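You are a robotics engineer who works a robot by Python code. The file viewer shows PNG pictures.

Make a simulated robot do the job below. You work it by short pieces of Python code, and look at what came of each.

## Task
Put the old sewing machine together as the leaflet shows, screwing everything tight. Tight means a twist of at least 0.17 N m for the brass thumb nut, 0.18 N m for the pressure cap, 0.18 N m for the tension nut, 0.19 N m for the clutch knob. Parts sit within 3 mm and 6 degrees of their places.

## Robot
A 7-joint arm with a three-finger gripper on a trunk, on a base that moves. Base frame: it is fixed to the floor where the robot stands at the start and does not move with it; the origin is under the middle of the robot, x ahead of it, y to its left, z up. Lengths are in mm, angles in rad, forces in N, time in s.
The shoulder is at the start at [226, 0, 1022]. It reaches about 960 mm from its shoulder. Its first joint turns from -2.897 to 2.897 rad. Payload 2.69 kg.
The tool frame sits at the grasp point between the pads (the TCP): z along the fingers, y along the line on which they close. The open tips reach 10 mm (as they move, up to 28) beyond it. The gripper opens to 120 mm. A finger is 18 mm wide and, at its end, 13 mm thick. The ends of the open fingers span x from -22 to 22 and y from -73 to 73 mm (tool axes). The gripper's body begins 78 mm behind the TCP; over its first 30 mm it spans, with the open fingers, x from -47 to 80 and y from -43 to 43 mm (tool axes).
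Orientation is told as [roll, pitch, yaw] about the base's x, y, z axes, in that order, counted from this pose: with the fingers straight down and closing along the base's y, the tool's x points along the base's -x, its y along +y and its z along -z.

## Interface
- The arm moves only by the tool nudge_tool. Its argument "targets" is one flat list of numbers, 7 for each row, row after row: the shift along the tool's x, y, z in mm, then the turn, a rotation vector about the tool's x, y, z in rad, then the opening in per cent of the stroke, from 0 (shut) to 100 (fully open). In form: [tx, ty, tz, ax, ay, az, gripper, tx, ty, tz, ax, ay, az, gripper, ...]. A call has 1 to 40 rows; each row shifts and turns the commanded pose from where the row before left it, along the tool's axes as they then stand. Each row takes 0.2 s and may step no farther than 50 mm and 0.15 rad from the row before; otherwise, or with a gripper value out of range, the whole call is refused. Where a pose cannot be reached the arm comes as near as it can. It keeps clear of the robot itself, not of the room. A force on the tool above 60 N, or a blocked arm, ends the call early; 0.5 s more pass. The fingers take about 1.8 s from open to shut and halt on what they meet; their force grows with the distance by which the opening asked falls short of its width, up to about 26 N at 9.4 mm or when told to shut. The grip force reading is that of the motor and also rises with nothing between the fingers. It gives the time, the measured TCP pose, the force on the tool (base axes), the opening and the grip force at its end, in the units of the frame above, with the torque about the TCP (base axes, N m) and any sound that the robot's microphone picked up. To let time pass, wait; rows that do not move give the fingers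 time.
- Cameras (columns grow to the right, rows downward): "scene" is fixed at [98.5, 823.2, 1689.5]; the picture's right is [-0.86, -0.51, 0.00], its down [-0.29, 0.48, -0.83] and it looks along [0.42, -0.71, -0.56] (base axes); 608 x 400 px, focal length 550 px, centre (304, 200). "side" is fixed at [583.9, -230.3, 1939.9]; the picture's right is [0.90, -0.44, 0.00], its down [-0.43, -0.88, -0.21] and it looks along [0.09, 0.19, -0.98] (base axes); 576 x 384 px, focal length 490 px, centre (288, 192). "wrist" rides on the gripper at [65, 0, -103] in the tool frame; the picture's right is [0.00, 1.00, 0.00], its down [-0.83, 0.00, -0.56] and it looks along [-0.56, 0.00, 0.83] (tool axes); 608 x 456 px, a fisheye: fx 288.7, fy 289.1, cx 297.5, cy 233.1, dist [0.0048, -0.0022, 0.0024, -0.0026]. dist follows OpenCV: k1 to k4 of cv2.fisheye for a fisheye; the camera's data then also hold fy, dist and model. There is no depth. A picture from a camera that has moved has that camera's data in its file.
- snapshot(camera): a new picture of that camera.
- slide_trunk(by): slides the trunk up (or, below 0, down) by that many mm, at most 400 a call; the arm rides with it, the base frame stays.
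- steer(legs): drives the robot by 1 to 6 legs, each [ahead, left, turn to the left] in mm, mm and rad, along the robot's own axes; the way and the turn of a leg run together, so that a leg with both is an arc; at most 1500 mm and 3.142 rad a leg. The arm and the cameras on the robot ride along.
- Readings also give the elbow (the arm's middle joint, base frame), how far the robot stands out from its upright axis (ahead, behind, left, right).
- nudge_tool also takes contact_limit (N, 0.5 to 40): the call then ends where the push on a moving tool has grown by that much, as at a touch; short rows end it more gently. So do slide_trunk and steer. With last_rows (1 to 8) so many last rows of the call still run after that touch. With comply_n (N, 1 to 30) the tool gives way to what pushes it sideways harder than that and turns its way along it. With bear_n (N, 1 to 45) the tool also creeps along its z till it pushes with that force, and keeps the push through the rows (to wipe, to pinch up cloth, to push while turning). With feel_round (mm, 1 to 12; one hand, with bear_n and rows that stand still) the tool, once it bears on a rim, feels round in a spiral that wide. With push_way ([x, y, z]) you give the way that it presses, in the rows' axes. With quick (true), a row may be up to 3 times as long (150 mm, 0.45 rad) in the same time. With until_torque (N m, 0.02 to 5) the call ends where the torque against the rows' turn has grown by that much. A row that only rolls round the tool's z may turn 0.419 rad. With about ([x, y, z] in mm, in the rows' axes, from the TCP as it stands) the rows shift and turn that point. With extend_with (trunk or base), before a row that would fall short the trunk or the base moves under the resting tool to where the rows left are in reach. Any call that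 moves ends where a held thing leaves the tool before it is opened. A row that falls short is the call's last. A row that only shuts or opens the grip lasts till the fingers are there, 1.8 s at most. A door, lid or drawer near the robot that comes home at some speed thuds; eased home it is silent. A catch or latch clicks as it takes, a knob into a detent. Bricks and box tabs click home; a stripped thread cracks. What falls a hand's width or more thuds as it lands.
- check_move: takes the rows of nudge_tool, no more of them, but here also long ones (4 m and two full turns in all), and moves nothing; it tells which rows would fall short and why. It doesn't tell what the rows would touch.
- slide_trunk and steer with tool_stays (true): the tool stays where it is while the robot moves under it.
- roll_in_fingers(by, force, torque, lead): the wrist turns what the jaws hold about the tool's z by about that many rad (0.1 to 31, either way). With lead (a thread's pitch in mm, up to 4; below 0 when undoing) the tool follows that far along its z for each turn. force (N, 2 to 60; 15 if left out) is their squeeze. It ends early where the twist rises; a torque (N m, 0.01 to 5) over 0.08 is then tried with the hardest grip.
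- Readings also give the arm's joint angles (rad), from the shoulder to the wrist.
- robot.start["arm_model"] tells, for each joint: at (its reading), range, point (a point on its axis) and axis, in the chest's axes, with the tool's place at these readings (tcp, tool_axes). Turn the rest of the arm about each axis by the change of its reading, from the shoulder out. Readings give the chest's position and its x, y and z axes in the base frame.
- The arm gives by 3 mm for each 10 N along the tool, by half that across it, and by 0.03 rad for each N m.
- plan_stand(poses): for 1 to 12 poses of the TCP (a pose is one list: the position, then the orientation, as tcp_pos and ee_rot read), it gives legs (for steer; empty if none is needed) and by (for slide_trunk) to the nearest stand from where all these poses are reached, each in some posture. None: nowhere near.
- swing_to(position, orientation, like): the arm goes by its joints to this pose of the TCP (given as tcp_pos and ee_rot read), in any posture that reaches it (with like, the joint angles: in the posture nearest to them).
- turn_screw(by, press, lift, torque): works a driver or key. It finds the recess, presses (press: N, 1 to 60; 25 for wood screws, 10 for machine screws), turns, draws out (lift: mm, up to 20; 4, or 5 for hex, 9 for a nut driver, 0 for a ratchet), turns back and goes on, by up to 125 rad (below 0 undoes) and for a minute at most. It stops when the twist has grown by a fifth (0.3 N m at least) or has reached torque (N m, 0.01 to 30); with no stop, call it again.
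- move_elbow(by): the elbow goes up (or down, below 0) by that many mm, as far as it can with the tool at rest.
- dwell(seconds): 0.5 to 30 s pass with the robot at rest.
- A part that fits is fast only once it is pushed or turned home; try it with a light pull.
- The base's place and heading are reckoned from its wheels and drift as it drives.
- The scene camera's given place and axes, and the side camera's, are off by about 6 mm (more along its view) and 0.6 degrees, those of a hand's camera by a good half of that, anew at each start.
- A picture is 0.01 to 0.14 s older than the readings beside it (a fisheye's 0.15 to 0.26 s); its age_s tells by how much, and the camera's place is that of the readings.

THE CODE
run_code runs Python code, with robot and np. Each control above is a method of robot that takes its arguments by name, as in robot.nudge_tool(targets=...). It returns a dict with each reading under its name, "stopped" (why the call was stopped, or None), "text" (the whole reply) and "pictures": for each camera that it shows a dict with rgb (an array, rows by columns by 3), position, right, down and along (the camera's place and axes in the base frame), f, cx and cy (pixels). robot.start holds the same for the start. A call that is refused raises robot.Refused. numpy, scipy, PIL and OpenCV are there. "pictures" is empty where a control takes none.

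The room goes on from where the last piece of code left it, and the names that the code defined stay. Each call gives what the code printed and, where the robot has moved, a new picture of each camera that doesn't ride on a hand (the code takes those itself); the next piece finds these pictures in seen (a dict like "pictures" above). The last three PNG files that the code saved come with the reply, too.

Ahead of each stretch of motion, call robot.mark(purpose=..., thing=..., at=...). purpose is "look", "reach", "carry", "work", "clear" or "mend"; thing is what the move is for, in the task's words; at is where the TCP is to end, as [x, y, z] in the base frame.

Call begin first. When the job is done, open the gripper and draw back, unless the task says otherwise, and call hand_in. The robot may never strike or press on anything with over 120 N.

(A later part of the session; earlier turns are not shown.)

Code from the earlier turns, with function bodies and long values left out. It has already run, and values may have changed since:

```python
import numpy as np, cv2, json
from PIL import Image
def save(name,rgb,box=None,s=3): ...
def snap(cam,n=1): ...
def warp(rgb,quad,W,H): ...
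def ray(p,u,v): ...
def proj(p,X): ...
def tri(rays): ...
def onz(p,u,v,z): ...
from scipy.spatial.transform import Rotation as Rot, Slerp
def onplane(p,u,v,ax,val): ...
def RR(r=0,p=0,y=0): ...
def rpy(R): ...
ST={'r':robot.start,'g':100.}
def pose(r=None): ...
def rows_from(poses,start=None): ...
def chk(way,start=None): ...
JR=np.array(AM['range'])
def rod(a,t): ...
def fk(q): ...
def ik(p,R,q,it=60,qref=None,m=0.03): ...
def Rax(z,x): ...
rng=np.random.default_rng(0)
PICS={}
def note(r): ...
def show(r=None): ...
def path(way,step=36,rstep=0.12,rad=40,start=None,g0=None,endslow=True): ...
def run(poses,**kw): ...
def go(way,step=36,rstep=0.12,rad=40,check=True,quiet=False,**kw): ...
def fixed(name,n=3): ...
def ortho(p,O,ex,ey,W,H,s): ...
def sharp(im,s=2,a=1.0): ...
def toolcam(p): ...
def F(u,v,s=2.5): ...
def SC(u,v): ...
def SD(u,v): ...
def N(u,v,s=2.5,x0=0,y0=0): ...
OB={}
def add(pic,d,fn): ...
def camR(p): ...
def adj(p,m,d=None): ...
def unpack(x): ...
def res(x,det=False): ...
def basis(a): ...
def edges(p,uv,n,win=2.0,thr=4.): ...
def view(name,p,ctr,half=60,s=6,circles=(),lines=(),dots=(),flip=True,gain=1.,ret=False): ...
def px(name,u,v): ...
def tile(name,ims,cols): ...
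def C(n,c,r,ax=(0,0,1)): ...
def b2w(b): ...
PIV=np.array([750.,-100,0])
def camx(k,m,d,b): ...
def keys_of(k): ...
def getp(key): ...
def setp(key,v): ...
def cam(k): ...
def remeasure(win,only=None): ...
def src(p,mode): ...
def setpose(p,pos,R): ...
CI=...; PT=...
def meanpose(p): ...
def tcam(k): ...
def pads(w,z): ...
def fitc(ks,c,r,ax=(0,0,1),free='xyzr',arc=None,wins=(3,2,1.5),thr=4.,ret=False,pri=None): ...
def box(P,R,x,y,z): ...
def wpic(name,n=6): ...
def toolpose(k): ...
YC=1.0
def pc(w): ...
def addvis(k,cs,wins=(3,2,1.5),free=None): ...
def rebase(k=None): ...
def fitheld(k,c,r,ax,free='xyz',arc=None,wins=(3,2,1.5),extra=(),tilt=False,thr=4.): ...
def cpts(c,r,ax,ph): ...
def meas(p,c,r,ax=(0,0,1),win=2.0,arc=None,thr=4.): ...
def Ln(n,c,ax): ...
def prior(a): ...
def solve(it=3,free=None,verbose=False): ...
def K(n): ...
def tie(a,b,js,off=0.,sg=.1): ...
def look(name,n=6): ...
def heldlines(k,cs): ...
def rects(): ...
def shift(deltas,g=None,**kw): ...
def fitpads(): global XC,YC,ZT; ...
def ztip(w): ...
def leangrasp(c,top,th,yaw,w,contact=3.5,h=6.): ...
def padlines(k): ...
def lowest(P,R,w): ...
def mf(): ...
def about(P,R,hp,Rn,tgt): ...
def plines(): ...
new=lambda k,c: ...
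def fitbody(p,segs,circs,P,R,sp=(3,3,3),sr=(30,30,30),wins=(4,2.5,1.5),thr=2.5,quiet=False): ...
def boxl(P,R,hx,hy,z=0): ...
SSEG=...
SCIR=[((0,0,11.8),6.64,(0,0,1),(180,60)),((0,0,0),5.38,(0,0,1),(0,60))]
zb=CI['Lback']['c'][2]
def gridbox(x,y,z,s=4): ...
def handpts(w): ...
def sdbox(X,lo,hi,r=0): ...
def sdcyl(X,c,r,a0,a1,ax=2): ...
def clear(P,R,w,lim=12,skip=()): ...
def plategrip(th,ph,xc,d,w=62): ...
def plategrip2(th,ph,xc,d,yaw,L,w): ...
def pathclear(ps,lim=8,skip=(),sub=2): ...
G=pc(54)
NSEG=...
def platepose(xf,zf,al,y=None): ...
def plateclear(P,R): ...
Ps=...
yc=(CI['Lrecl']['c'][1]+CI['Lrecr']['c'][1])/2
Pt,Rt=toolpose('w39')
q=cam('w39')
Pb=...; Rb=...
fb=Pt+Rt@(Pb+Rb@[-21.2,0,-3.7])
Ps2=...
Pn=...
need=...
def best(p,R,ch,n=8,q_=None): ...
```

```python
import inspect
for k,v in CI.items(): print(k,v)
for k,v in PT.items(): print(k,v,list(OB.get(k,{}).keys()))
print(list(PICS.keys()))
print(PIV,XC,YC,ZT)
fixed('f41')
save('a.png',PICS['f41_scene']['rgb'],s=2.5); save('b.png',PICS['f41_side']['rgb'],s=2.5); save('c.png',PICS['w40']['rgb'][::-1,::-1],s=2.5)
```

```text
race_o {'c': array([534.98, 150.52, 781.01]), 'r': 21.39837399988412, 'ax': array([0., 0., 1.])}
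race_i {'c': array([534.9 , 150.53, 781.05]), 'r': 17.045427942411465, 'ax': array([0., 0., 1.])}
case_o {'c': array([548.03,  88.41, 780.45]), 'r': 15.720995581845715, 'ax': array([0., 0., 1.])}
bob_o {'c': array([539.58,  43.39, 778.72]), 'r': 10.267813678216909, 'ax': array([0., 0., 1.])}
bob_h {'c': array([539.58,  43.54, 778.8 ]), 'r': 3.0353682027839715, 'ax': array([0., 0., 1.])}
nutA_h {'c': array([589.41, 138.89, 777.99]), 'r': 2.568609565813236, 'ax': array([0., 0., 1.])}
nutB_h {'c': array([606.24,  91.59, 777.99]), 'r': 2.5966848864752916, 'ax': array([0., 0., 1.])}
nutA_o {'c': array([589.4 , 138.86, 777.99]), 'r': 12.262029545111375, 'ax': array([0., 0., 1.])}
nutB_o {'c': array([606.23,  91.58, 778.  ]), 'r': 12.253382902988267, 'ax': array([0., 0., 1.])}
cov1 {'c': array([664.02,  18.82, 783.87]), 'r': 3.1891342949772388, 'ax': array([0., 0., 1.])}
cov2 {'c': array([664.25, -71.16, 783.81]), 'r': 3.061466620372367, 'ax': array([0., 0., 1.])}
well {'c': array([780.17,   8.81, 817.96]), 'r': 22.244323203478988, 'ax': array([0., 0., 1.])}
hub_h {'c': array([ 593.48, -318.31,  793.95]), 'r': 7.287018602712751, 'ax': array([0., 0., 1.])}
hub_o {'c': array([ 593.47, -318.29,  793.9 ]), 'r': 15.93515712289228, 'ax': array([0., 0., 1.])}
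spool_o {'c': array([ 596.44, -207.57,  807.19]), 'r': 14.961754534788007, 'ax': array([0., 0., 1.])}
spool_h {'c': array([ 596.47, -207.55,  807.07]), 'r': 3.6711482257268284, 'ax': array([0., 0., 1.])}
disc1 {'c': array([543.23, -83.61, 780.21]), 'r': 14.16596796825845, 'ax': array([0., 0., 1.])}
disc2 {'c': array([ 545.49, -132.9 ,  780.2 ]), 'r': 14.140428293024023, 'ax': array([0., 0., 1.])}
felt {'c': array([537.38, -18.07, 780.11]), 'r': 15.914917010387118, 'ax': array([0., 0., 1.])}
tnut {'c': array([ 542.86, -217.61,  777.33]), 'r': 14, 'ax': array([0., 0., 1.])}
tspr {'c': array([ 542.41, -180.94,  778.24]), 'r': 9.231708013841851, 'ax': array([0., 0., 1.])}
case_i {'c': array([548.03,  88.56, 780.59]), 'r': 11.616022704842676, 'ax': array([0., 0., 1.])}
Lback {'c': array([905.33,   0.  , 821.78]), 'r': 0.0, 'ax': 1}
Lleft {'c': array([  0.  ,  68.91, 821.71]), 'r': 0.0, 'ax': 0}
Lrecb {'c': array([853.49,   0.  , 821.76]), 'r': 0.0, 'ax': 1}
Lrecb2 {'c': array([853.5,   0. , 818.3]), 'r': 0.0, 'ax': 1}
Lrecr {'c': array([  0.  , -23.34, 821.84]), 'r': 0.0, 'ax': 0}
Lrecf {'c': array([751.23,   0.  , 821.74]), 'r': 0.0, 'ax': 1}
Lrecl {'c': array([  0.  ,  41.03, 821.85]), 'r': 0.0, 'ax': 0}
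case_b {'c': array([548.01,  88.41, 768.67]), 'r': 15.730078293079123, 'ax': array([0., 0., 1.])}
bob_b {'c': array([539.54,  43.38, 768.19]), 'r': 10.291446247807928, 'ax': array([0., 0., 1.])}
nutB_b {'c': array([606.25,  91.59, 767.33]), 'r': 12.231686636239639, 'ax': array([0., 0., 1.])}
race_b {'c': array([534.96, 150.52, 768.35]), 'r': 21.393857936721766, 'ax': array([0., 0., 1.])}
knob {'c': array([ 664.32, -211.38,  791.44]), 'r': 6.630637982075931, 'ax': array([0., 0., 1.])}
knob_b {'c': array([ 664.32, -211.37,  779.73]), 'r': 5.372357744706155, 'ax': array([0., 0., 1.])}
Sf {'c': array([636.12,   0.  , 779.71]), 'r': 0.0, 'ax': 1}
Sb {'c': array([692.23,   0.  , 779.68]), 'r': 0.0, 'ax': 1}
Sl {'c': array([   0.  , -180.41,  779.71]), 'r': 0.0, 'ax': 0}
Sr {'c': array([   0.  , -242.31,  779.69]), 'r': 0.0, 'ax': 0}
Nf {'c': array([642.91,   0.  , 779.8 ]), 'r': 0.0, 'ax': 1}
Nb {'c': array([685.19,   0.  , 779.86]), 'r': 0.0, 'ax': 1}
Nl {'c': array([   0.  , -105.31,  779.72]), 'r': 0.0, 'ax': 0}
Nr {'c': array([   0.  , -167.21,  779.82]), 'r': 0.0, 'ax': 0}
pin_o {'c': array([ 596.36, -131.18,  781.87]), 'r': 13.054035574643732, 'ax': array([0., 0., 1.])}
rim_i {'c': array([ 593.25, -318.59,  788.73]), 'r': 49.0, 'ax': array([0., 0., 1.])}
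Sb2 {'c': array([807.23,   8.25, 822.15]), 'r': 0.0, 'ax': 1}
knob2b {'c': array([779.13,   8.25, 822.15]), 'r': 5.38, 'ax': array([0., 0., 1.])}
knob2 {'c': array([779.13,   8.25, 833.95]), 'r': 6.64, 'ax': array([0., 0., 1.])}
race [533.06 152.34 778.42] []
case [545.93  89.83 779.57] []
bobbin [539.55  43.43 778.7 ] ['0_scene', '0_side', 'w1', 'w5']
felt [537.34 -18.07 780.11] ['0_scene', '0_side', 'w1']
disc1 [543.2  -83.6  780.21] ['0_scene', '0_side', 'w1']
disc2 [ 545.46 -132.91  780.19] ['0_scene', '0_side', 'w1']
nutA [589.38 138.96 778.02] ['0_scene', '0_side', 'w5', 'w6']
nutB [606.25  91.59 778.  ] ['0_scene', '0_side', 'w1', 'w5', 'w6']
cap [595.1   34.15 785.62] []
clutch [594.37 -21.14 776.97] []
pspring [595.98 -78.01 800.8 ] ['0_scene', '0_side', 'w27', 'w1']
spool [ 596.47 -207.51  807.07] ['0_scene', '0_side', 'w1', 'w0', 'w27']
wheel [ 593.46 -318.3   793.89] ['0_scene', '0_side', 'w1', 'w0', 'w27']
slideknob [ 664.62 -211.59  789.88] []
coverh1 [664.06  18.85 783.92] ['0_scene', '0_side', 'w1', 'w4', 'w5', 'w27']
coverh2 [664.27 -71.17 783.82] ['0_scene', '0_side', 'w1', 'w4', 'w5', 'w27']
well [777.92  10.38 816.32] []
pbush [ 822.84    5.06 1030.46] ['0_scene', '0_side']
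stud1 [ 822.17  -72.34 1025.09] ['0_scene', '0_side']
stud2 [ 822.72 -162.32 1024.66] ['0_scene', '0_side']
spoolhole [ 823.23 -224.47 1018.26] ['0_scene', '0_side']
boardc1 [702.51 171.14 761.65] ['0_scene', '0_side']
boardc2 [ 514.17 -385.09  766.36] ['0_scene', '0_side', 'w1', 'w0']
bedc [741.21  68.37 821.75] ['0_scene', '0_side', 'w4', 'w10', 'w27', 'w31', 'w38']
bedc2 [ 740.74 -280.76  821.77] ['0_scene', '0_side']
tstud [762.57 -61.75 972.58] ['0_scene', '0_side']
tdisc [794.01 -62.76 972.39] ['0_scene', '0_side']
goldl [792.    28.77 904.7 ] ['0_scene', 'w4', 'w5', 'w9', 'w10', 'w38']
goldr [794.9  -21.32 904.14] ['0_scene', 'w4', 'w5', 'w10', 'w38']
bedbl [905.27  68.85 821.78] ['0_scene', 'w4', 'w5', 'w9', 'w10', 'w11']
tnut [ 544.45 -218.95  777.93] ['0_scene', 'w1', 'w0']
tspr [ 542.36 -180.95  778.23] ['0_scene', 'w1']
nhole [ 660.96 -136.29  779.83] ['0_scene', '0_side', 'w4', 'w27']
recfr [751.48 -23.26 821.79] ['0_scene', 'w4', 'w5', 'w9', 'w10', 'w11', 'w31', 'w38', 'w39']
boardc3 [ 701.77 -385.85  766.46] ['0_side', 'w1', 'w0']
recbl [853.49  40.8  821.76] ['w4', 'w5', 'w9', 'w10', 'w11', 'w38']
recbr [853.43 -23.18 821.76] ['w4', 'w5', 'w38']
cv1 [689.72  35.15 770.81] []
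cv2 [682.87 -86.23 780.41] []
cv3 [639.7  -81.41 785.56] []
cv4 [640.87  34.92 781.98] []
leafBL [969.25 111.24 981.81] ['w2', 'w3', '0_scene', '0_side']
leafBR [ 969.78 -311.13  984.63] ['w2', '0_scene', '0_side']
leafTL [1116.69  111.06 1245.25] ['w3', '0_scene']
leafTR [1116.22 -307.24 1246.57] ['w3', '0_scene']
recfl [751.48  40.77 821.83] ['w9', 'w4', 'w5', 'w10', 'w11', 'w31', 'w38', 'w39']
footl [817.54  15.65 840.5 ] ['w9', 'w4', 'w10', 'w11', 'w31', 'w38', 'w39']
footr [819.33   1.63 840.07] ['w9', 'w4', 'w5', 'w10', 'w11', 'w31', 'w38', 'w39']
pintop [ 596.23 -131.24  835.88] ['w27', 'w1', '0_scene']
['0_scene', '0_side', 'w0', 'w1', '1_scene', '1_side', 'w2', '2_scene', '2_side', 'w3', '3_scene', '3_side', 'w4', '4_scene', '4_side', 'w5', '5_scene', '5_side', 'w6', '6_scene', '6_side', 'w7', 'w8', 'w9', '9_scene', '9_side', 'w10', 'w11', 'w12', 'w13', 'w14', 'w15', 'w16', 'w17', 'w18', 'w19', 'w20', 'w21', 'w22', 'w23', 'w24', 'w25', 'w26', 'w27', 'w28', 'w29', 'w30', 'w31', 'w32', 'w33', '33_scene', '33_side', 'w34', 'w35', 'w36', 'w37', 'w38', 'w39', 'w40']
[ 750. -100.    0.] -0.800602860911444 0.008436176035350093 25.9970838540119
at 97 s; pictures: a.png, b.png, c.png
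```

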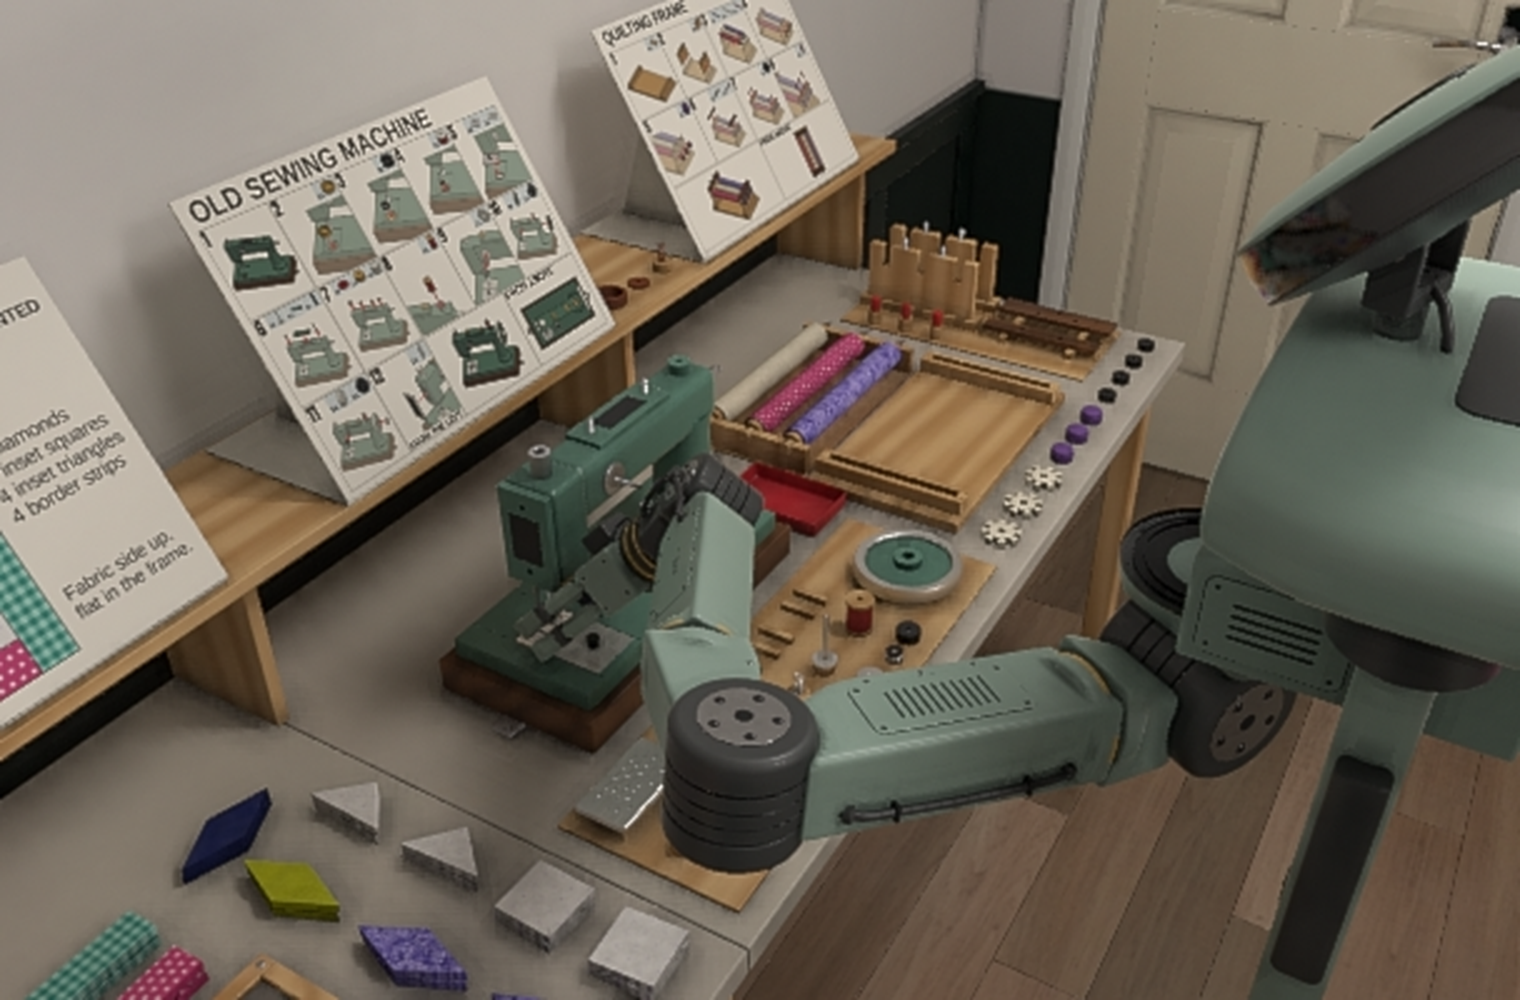

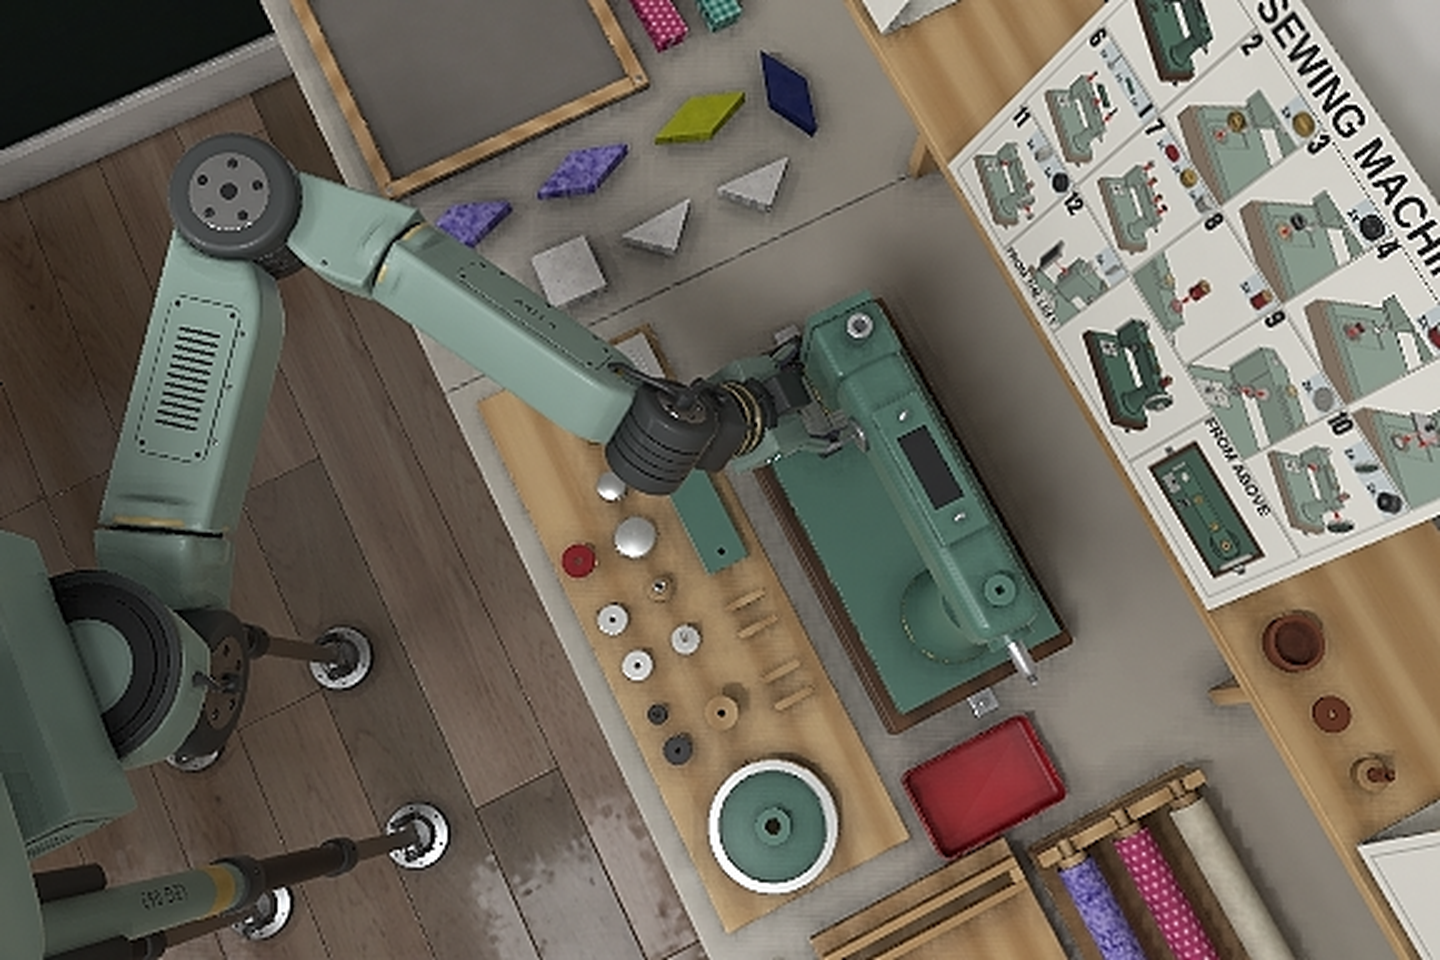

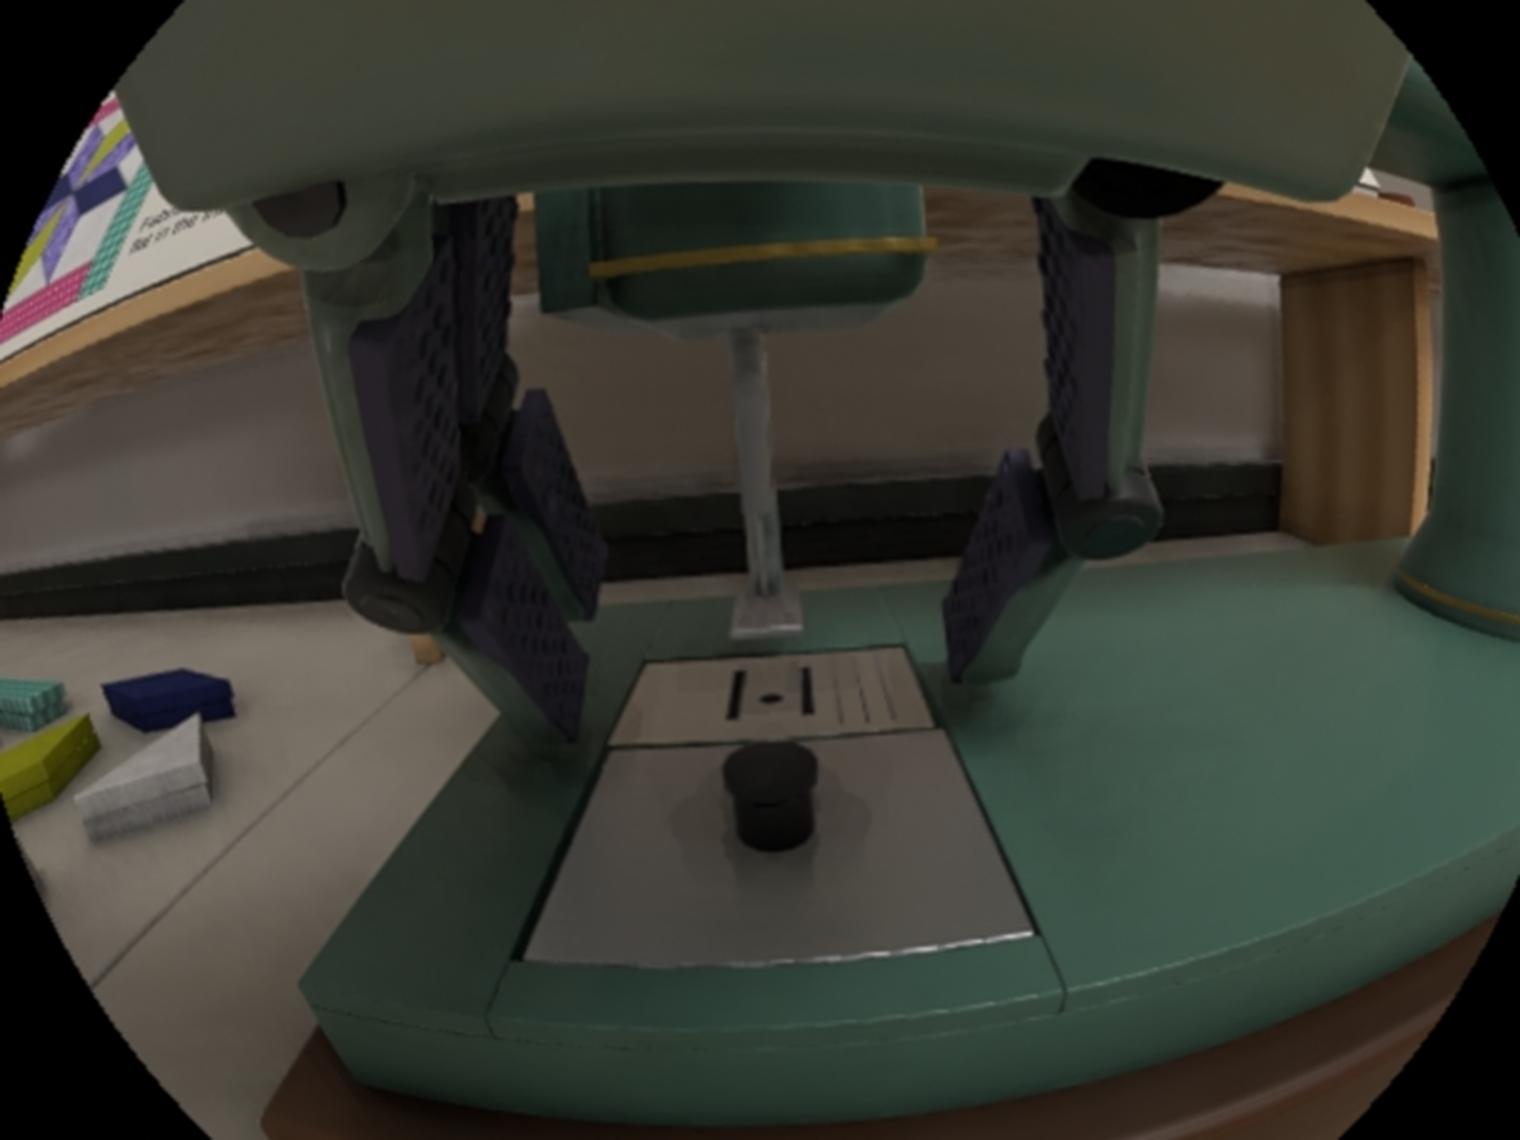

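```python
BL,BR,TL=PT['leafBL'],PT['leafBR'],PT['leafTL']
ex=(BR-BL)/np.linalg.norm(BR-BL); ey=(BL-TL)/np.linalg.norm(BL-TL)
Image.fromarray(ortho(cam('w2'),TL,ex,ey,424,305,3.6)).save('a.png')
Image.fromarray(ortho(cam('w3'),TL,ex,ey,424,305,3.6)).save('b.png')
```

```text
at 97 s; pictures: a.png, b.png
```

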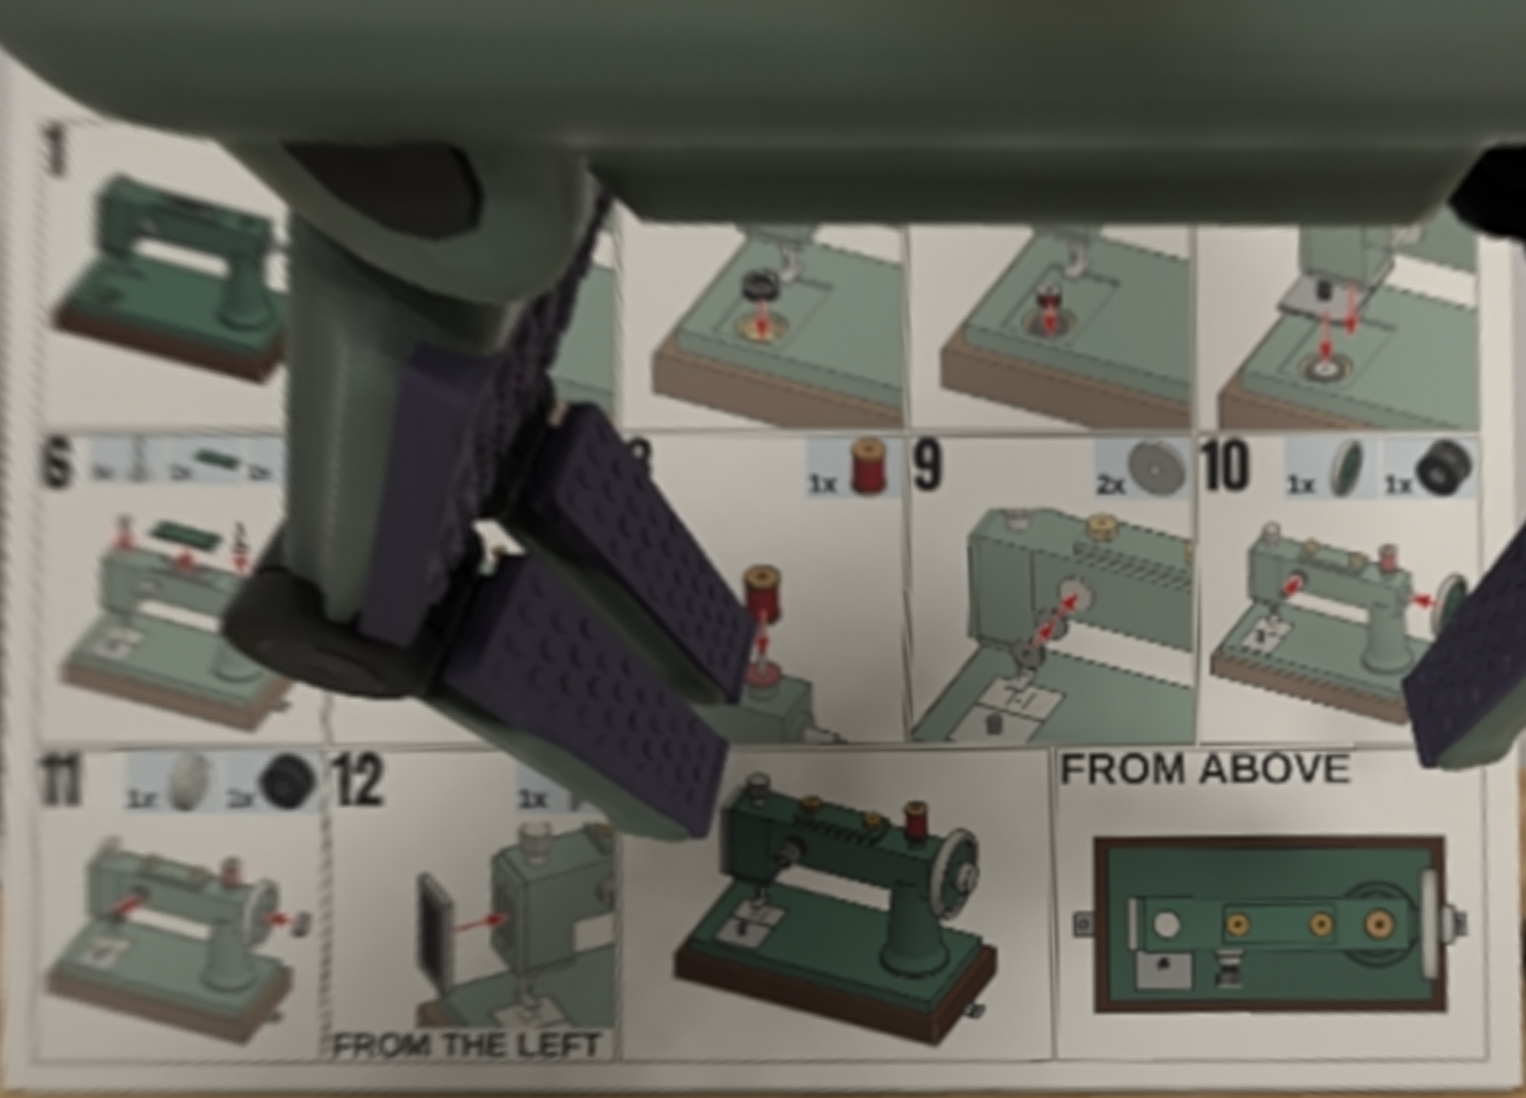

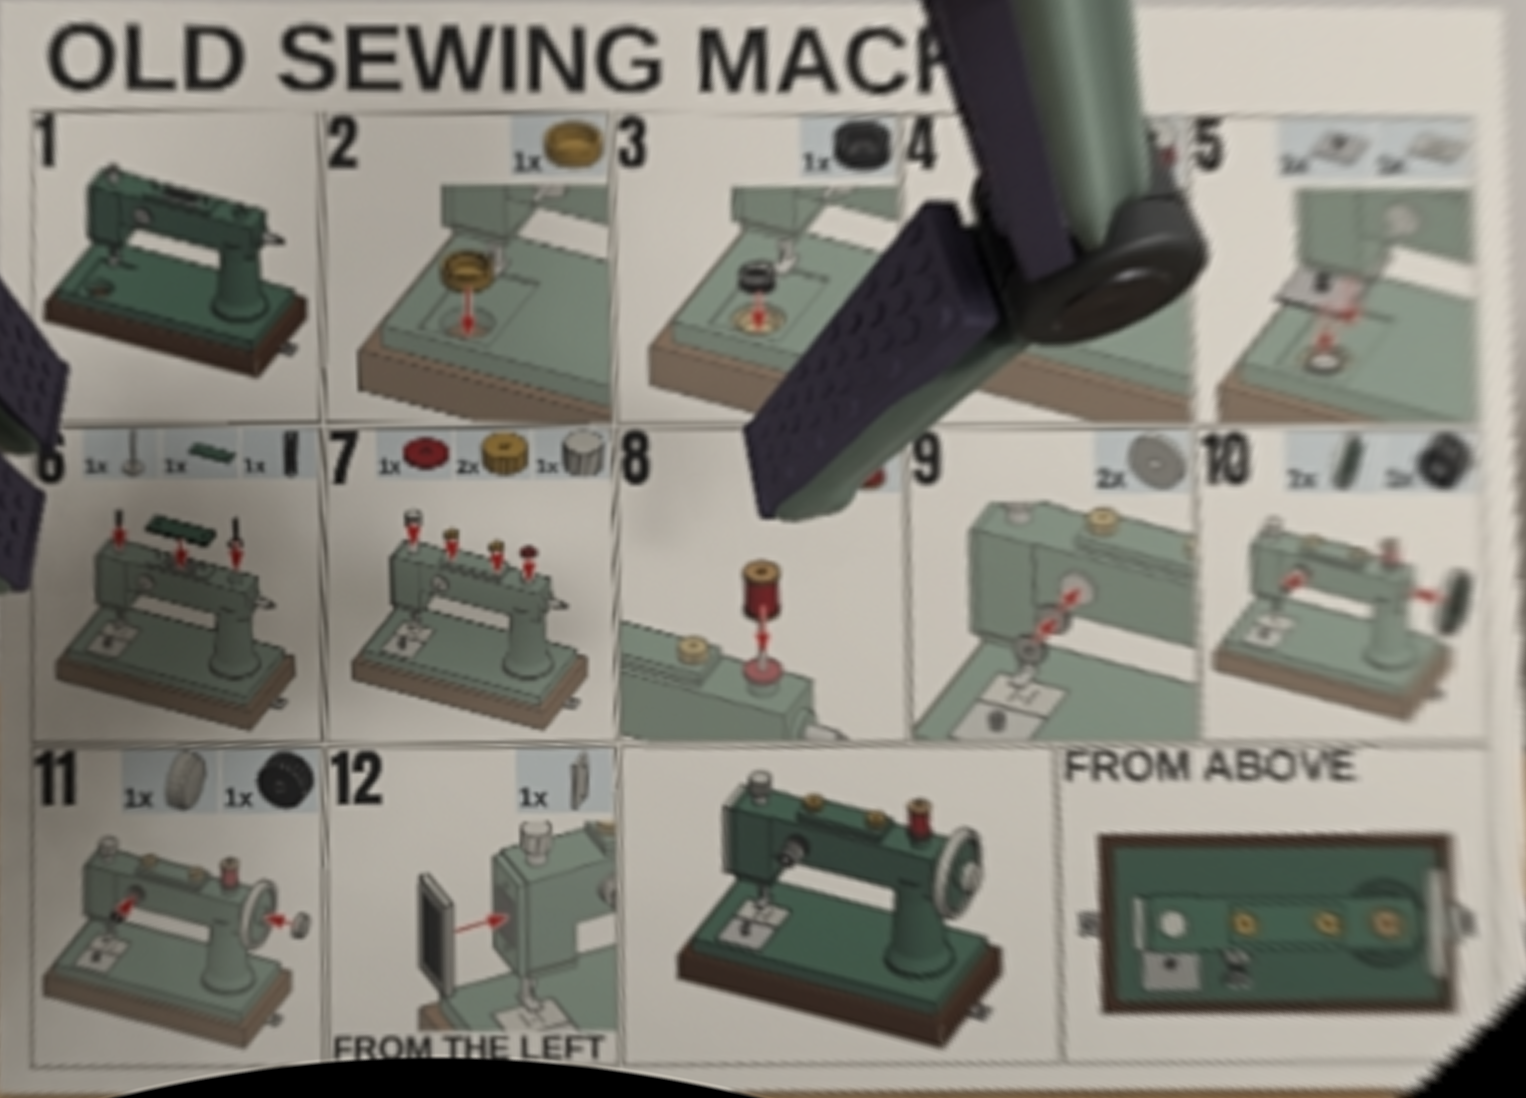

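```python
rebase('w40'); P,R=ST['cmd']; print(P,rpy(R),ST['g'])
cc=(CI['cov1']['c']+CI['cov2']['c'])/2; print(cc)
way=[(P+[-30,0,5],R,ST['g']),(P+[-75,0,16],RR(0.05,-0.66,0.0),66),(np.array([690,-5,872.]),RR(0,-.25,.7),60),(np.array([cc[0],cc[1],850.]),RR(0,0,np.pi/2),54)]
ps=path(way,rad=30); print(len(ps),pathclear(ps,10))
print(robot.check_move(targets=rows_from(ps))['text'])
ch=np.array(ST['r']['chest position'])
for nm,p,y in [('cover pick',(664,-26,803),1.57),('cover top',(822,-117,1060),1.57),('cover seat',(822,-117,1035),1.57),('spring pick',(596,-78,820),1.57),('spring top',(822,5,1090),1.57),('spring top',(822,5,1090),0.8),('pin top',(823,-224,1100),1.57)]:
    b=best(p,RR(0,0,y),ch); print(nm,y,b and (round(b[0],2),b[1]))
ims=[view('x',cam(k),cc,(110,80),3,ret=True,gain=1.3) for k in ('w1','w4','w5','w27')]
tile('a.png',ims,2)
ims=[view('x',cam(k),[822,-110,1015],(75,55),6,ret=True,gain=1.2) for k in ('f41_scene','f41_side')]
tile('b.png',ims,2)
```

```text
[805.52   7.43 853.53] [ 0.11 -0.74 -0.09] 57.45212323064113
[664.13 -26.17 783.84]
18 [(0, (3.2, 'f1tip', 'bed')), (0, (4.8, 'f1tip', 'bed')), (1, (8.8, 'f1tip', 'bed'))]
every row is in reach
cover pick 1.57 (np.float64(0.49), array([-0.96,  1.68,  1.58,  2.03,  1.48,  1.52,  0.5 ]))
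cover top 1.57 (np.float64(0.1), array([-0.34,  1.99,  1.44,  0.98,  1.28,  1.9 ,  0.86]))
cover seat 1.57 (np.float64(0.14), array([-0.37,  1.96,  1.45,  1.05,  1.29,  1.86,  0.83]))
spring pick 1.57 (np.float64(0.34), array([-0.91,  1.73,  1.53,  2.23,  1.43,  1.51,  0.26]))
spring top 1.57 (np.float64(0.09), array([-0.55,  2.07,  1.49,  0.96,  1.19,  1.91,  1.08]))
spring top 0.8 (np.float64(0.09), array([-0.55,  2.07,  1.49,  0.96,  1.19,  1.91,  1.85]))
pin top 1.57 (np.float64(0.06), array([0.07, 2.11, 1.79, 0.53, 1.11, 1.93, 0.95]))
at 97 s; pictures: scene, side, a.png, b.png
```

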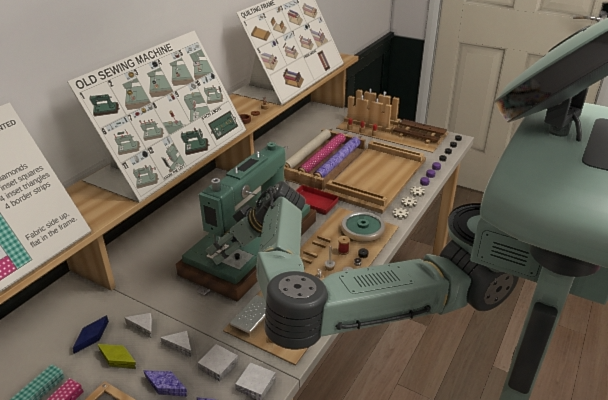

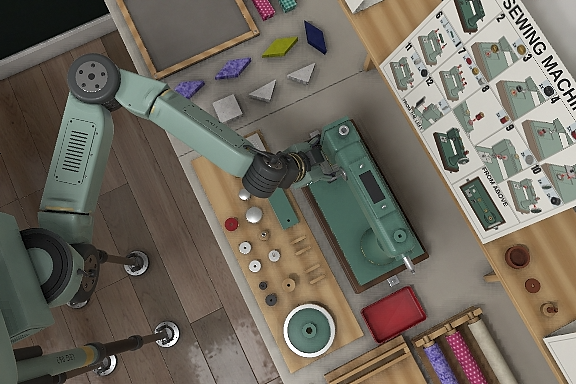

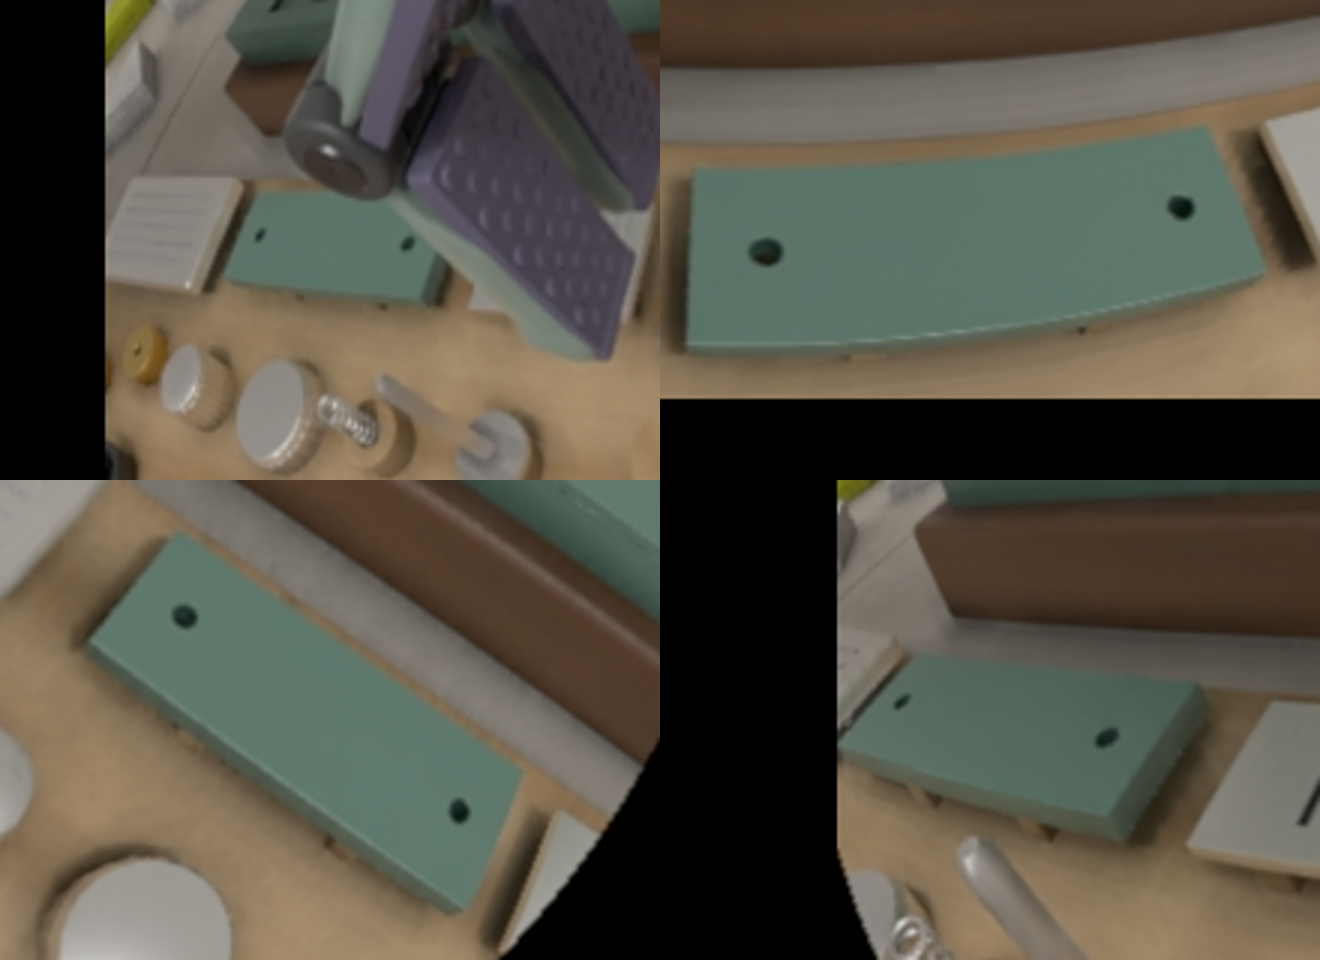

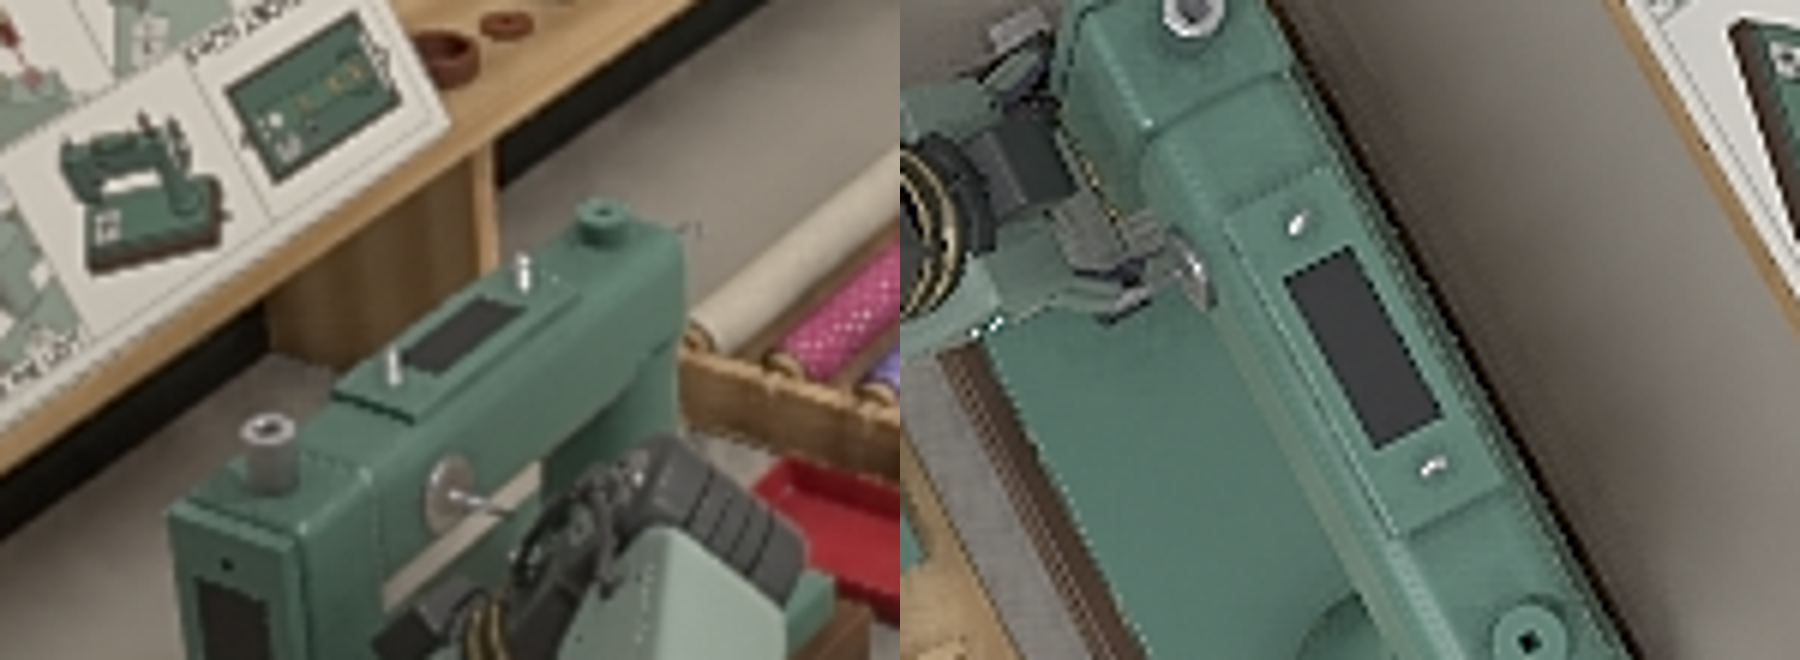

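```python
print(JR)
robot.mark(purpose='clear',thing='needle plate',at=[float(x) for x in way[1][0]])
# first rows draw back, the rest is the reach to the cover
k=4
r=run(ps[:k]); show(r)
robot.mark(purpose='reach',thing='top cover',at=[664.1,-26.2,850.])
if not r['stopped']:
    r=run(ps[k:]); show(r)
look('w41'); 
addvis('w41',['cov1','cov2','nutB_o'])
print(toolpose('w41')[0],rpy(toolpose('w41')[1]))
view('a.png',cam('w41'),(304,228),(304,228),3,circles=[(CI[n]['c'],CI[n]['r']) for n in ('cov1','cov2','nutB_o','felt','disc1')],gain=1.2)
```

```text
[[-2.86  2.86]
 [-1.15  2.16]
 [-2.57  2.57]
 [ 0.03  2.57]
 [-2.86  2.86]
 [-2.01  2.01]
 [-3.    3.  ]]
t 98.7 tcp [721.7, 3.0, 870.3] rot [0.009, -0.581, 0.165] F [0.5, 0.3, -0.4] T [-0.02, 0.03, 0.0] w 77.5 gf 0.0 stop None
   q [-1.091, 1.745, 1.506, 2.257, 1.969, 1.393, 1.74] elb [422.2, 297.5, 1084.3] chest [125.7, 0.2, 1018.5]
    ["joints allow a turn about the tool's z of: [1.396, -5.061]"]
t 101.9 tcp [663.9, -27.3, 849.5] rot [0.0, 0.002, 1.576] F [-0.9, -0.9, 0.4] T [-0.01, 0.01, -0.03] w 65.7 gf 0.1 stop None
   q [-0.956, 1.663, 1.459, 2.019, 1.438, 1.628, 0.492] elb [460.6, 270.9, 1059.5] chest [125.6, 0.2, 1022.3]
    ["joints allow a turn about the tool's z of: [2.443, -3.665]"]
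w41 d [-0.57 -0.42 -0.12  1.3   1.71  1.78] [('cov1', 12, 0.15), ('cov2', 16, 0.33), ('nutB_o', 35, 0.2)]
[663.43 -27.46 850.08] [0.   0.   1.58]
at 102 s; pictures: scene, side, a.png
```

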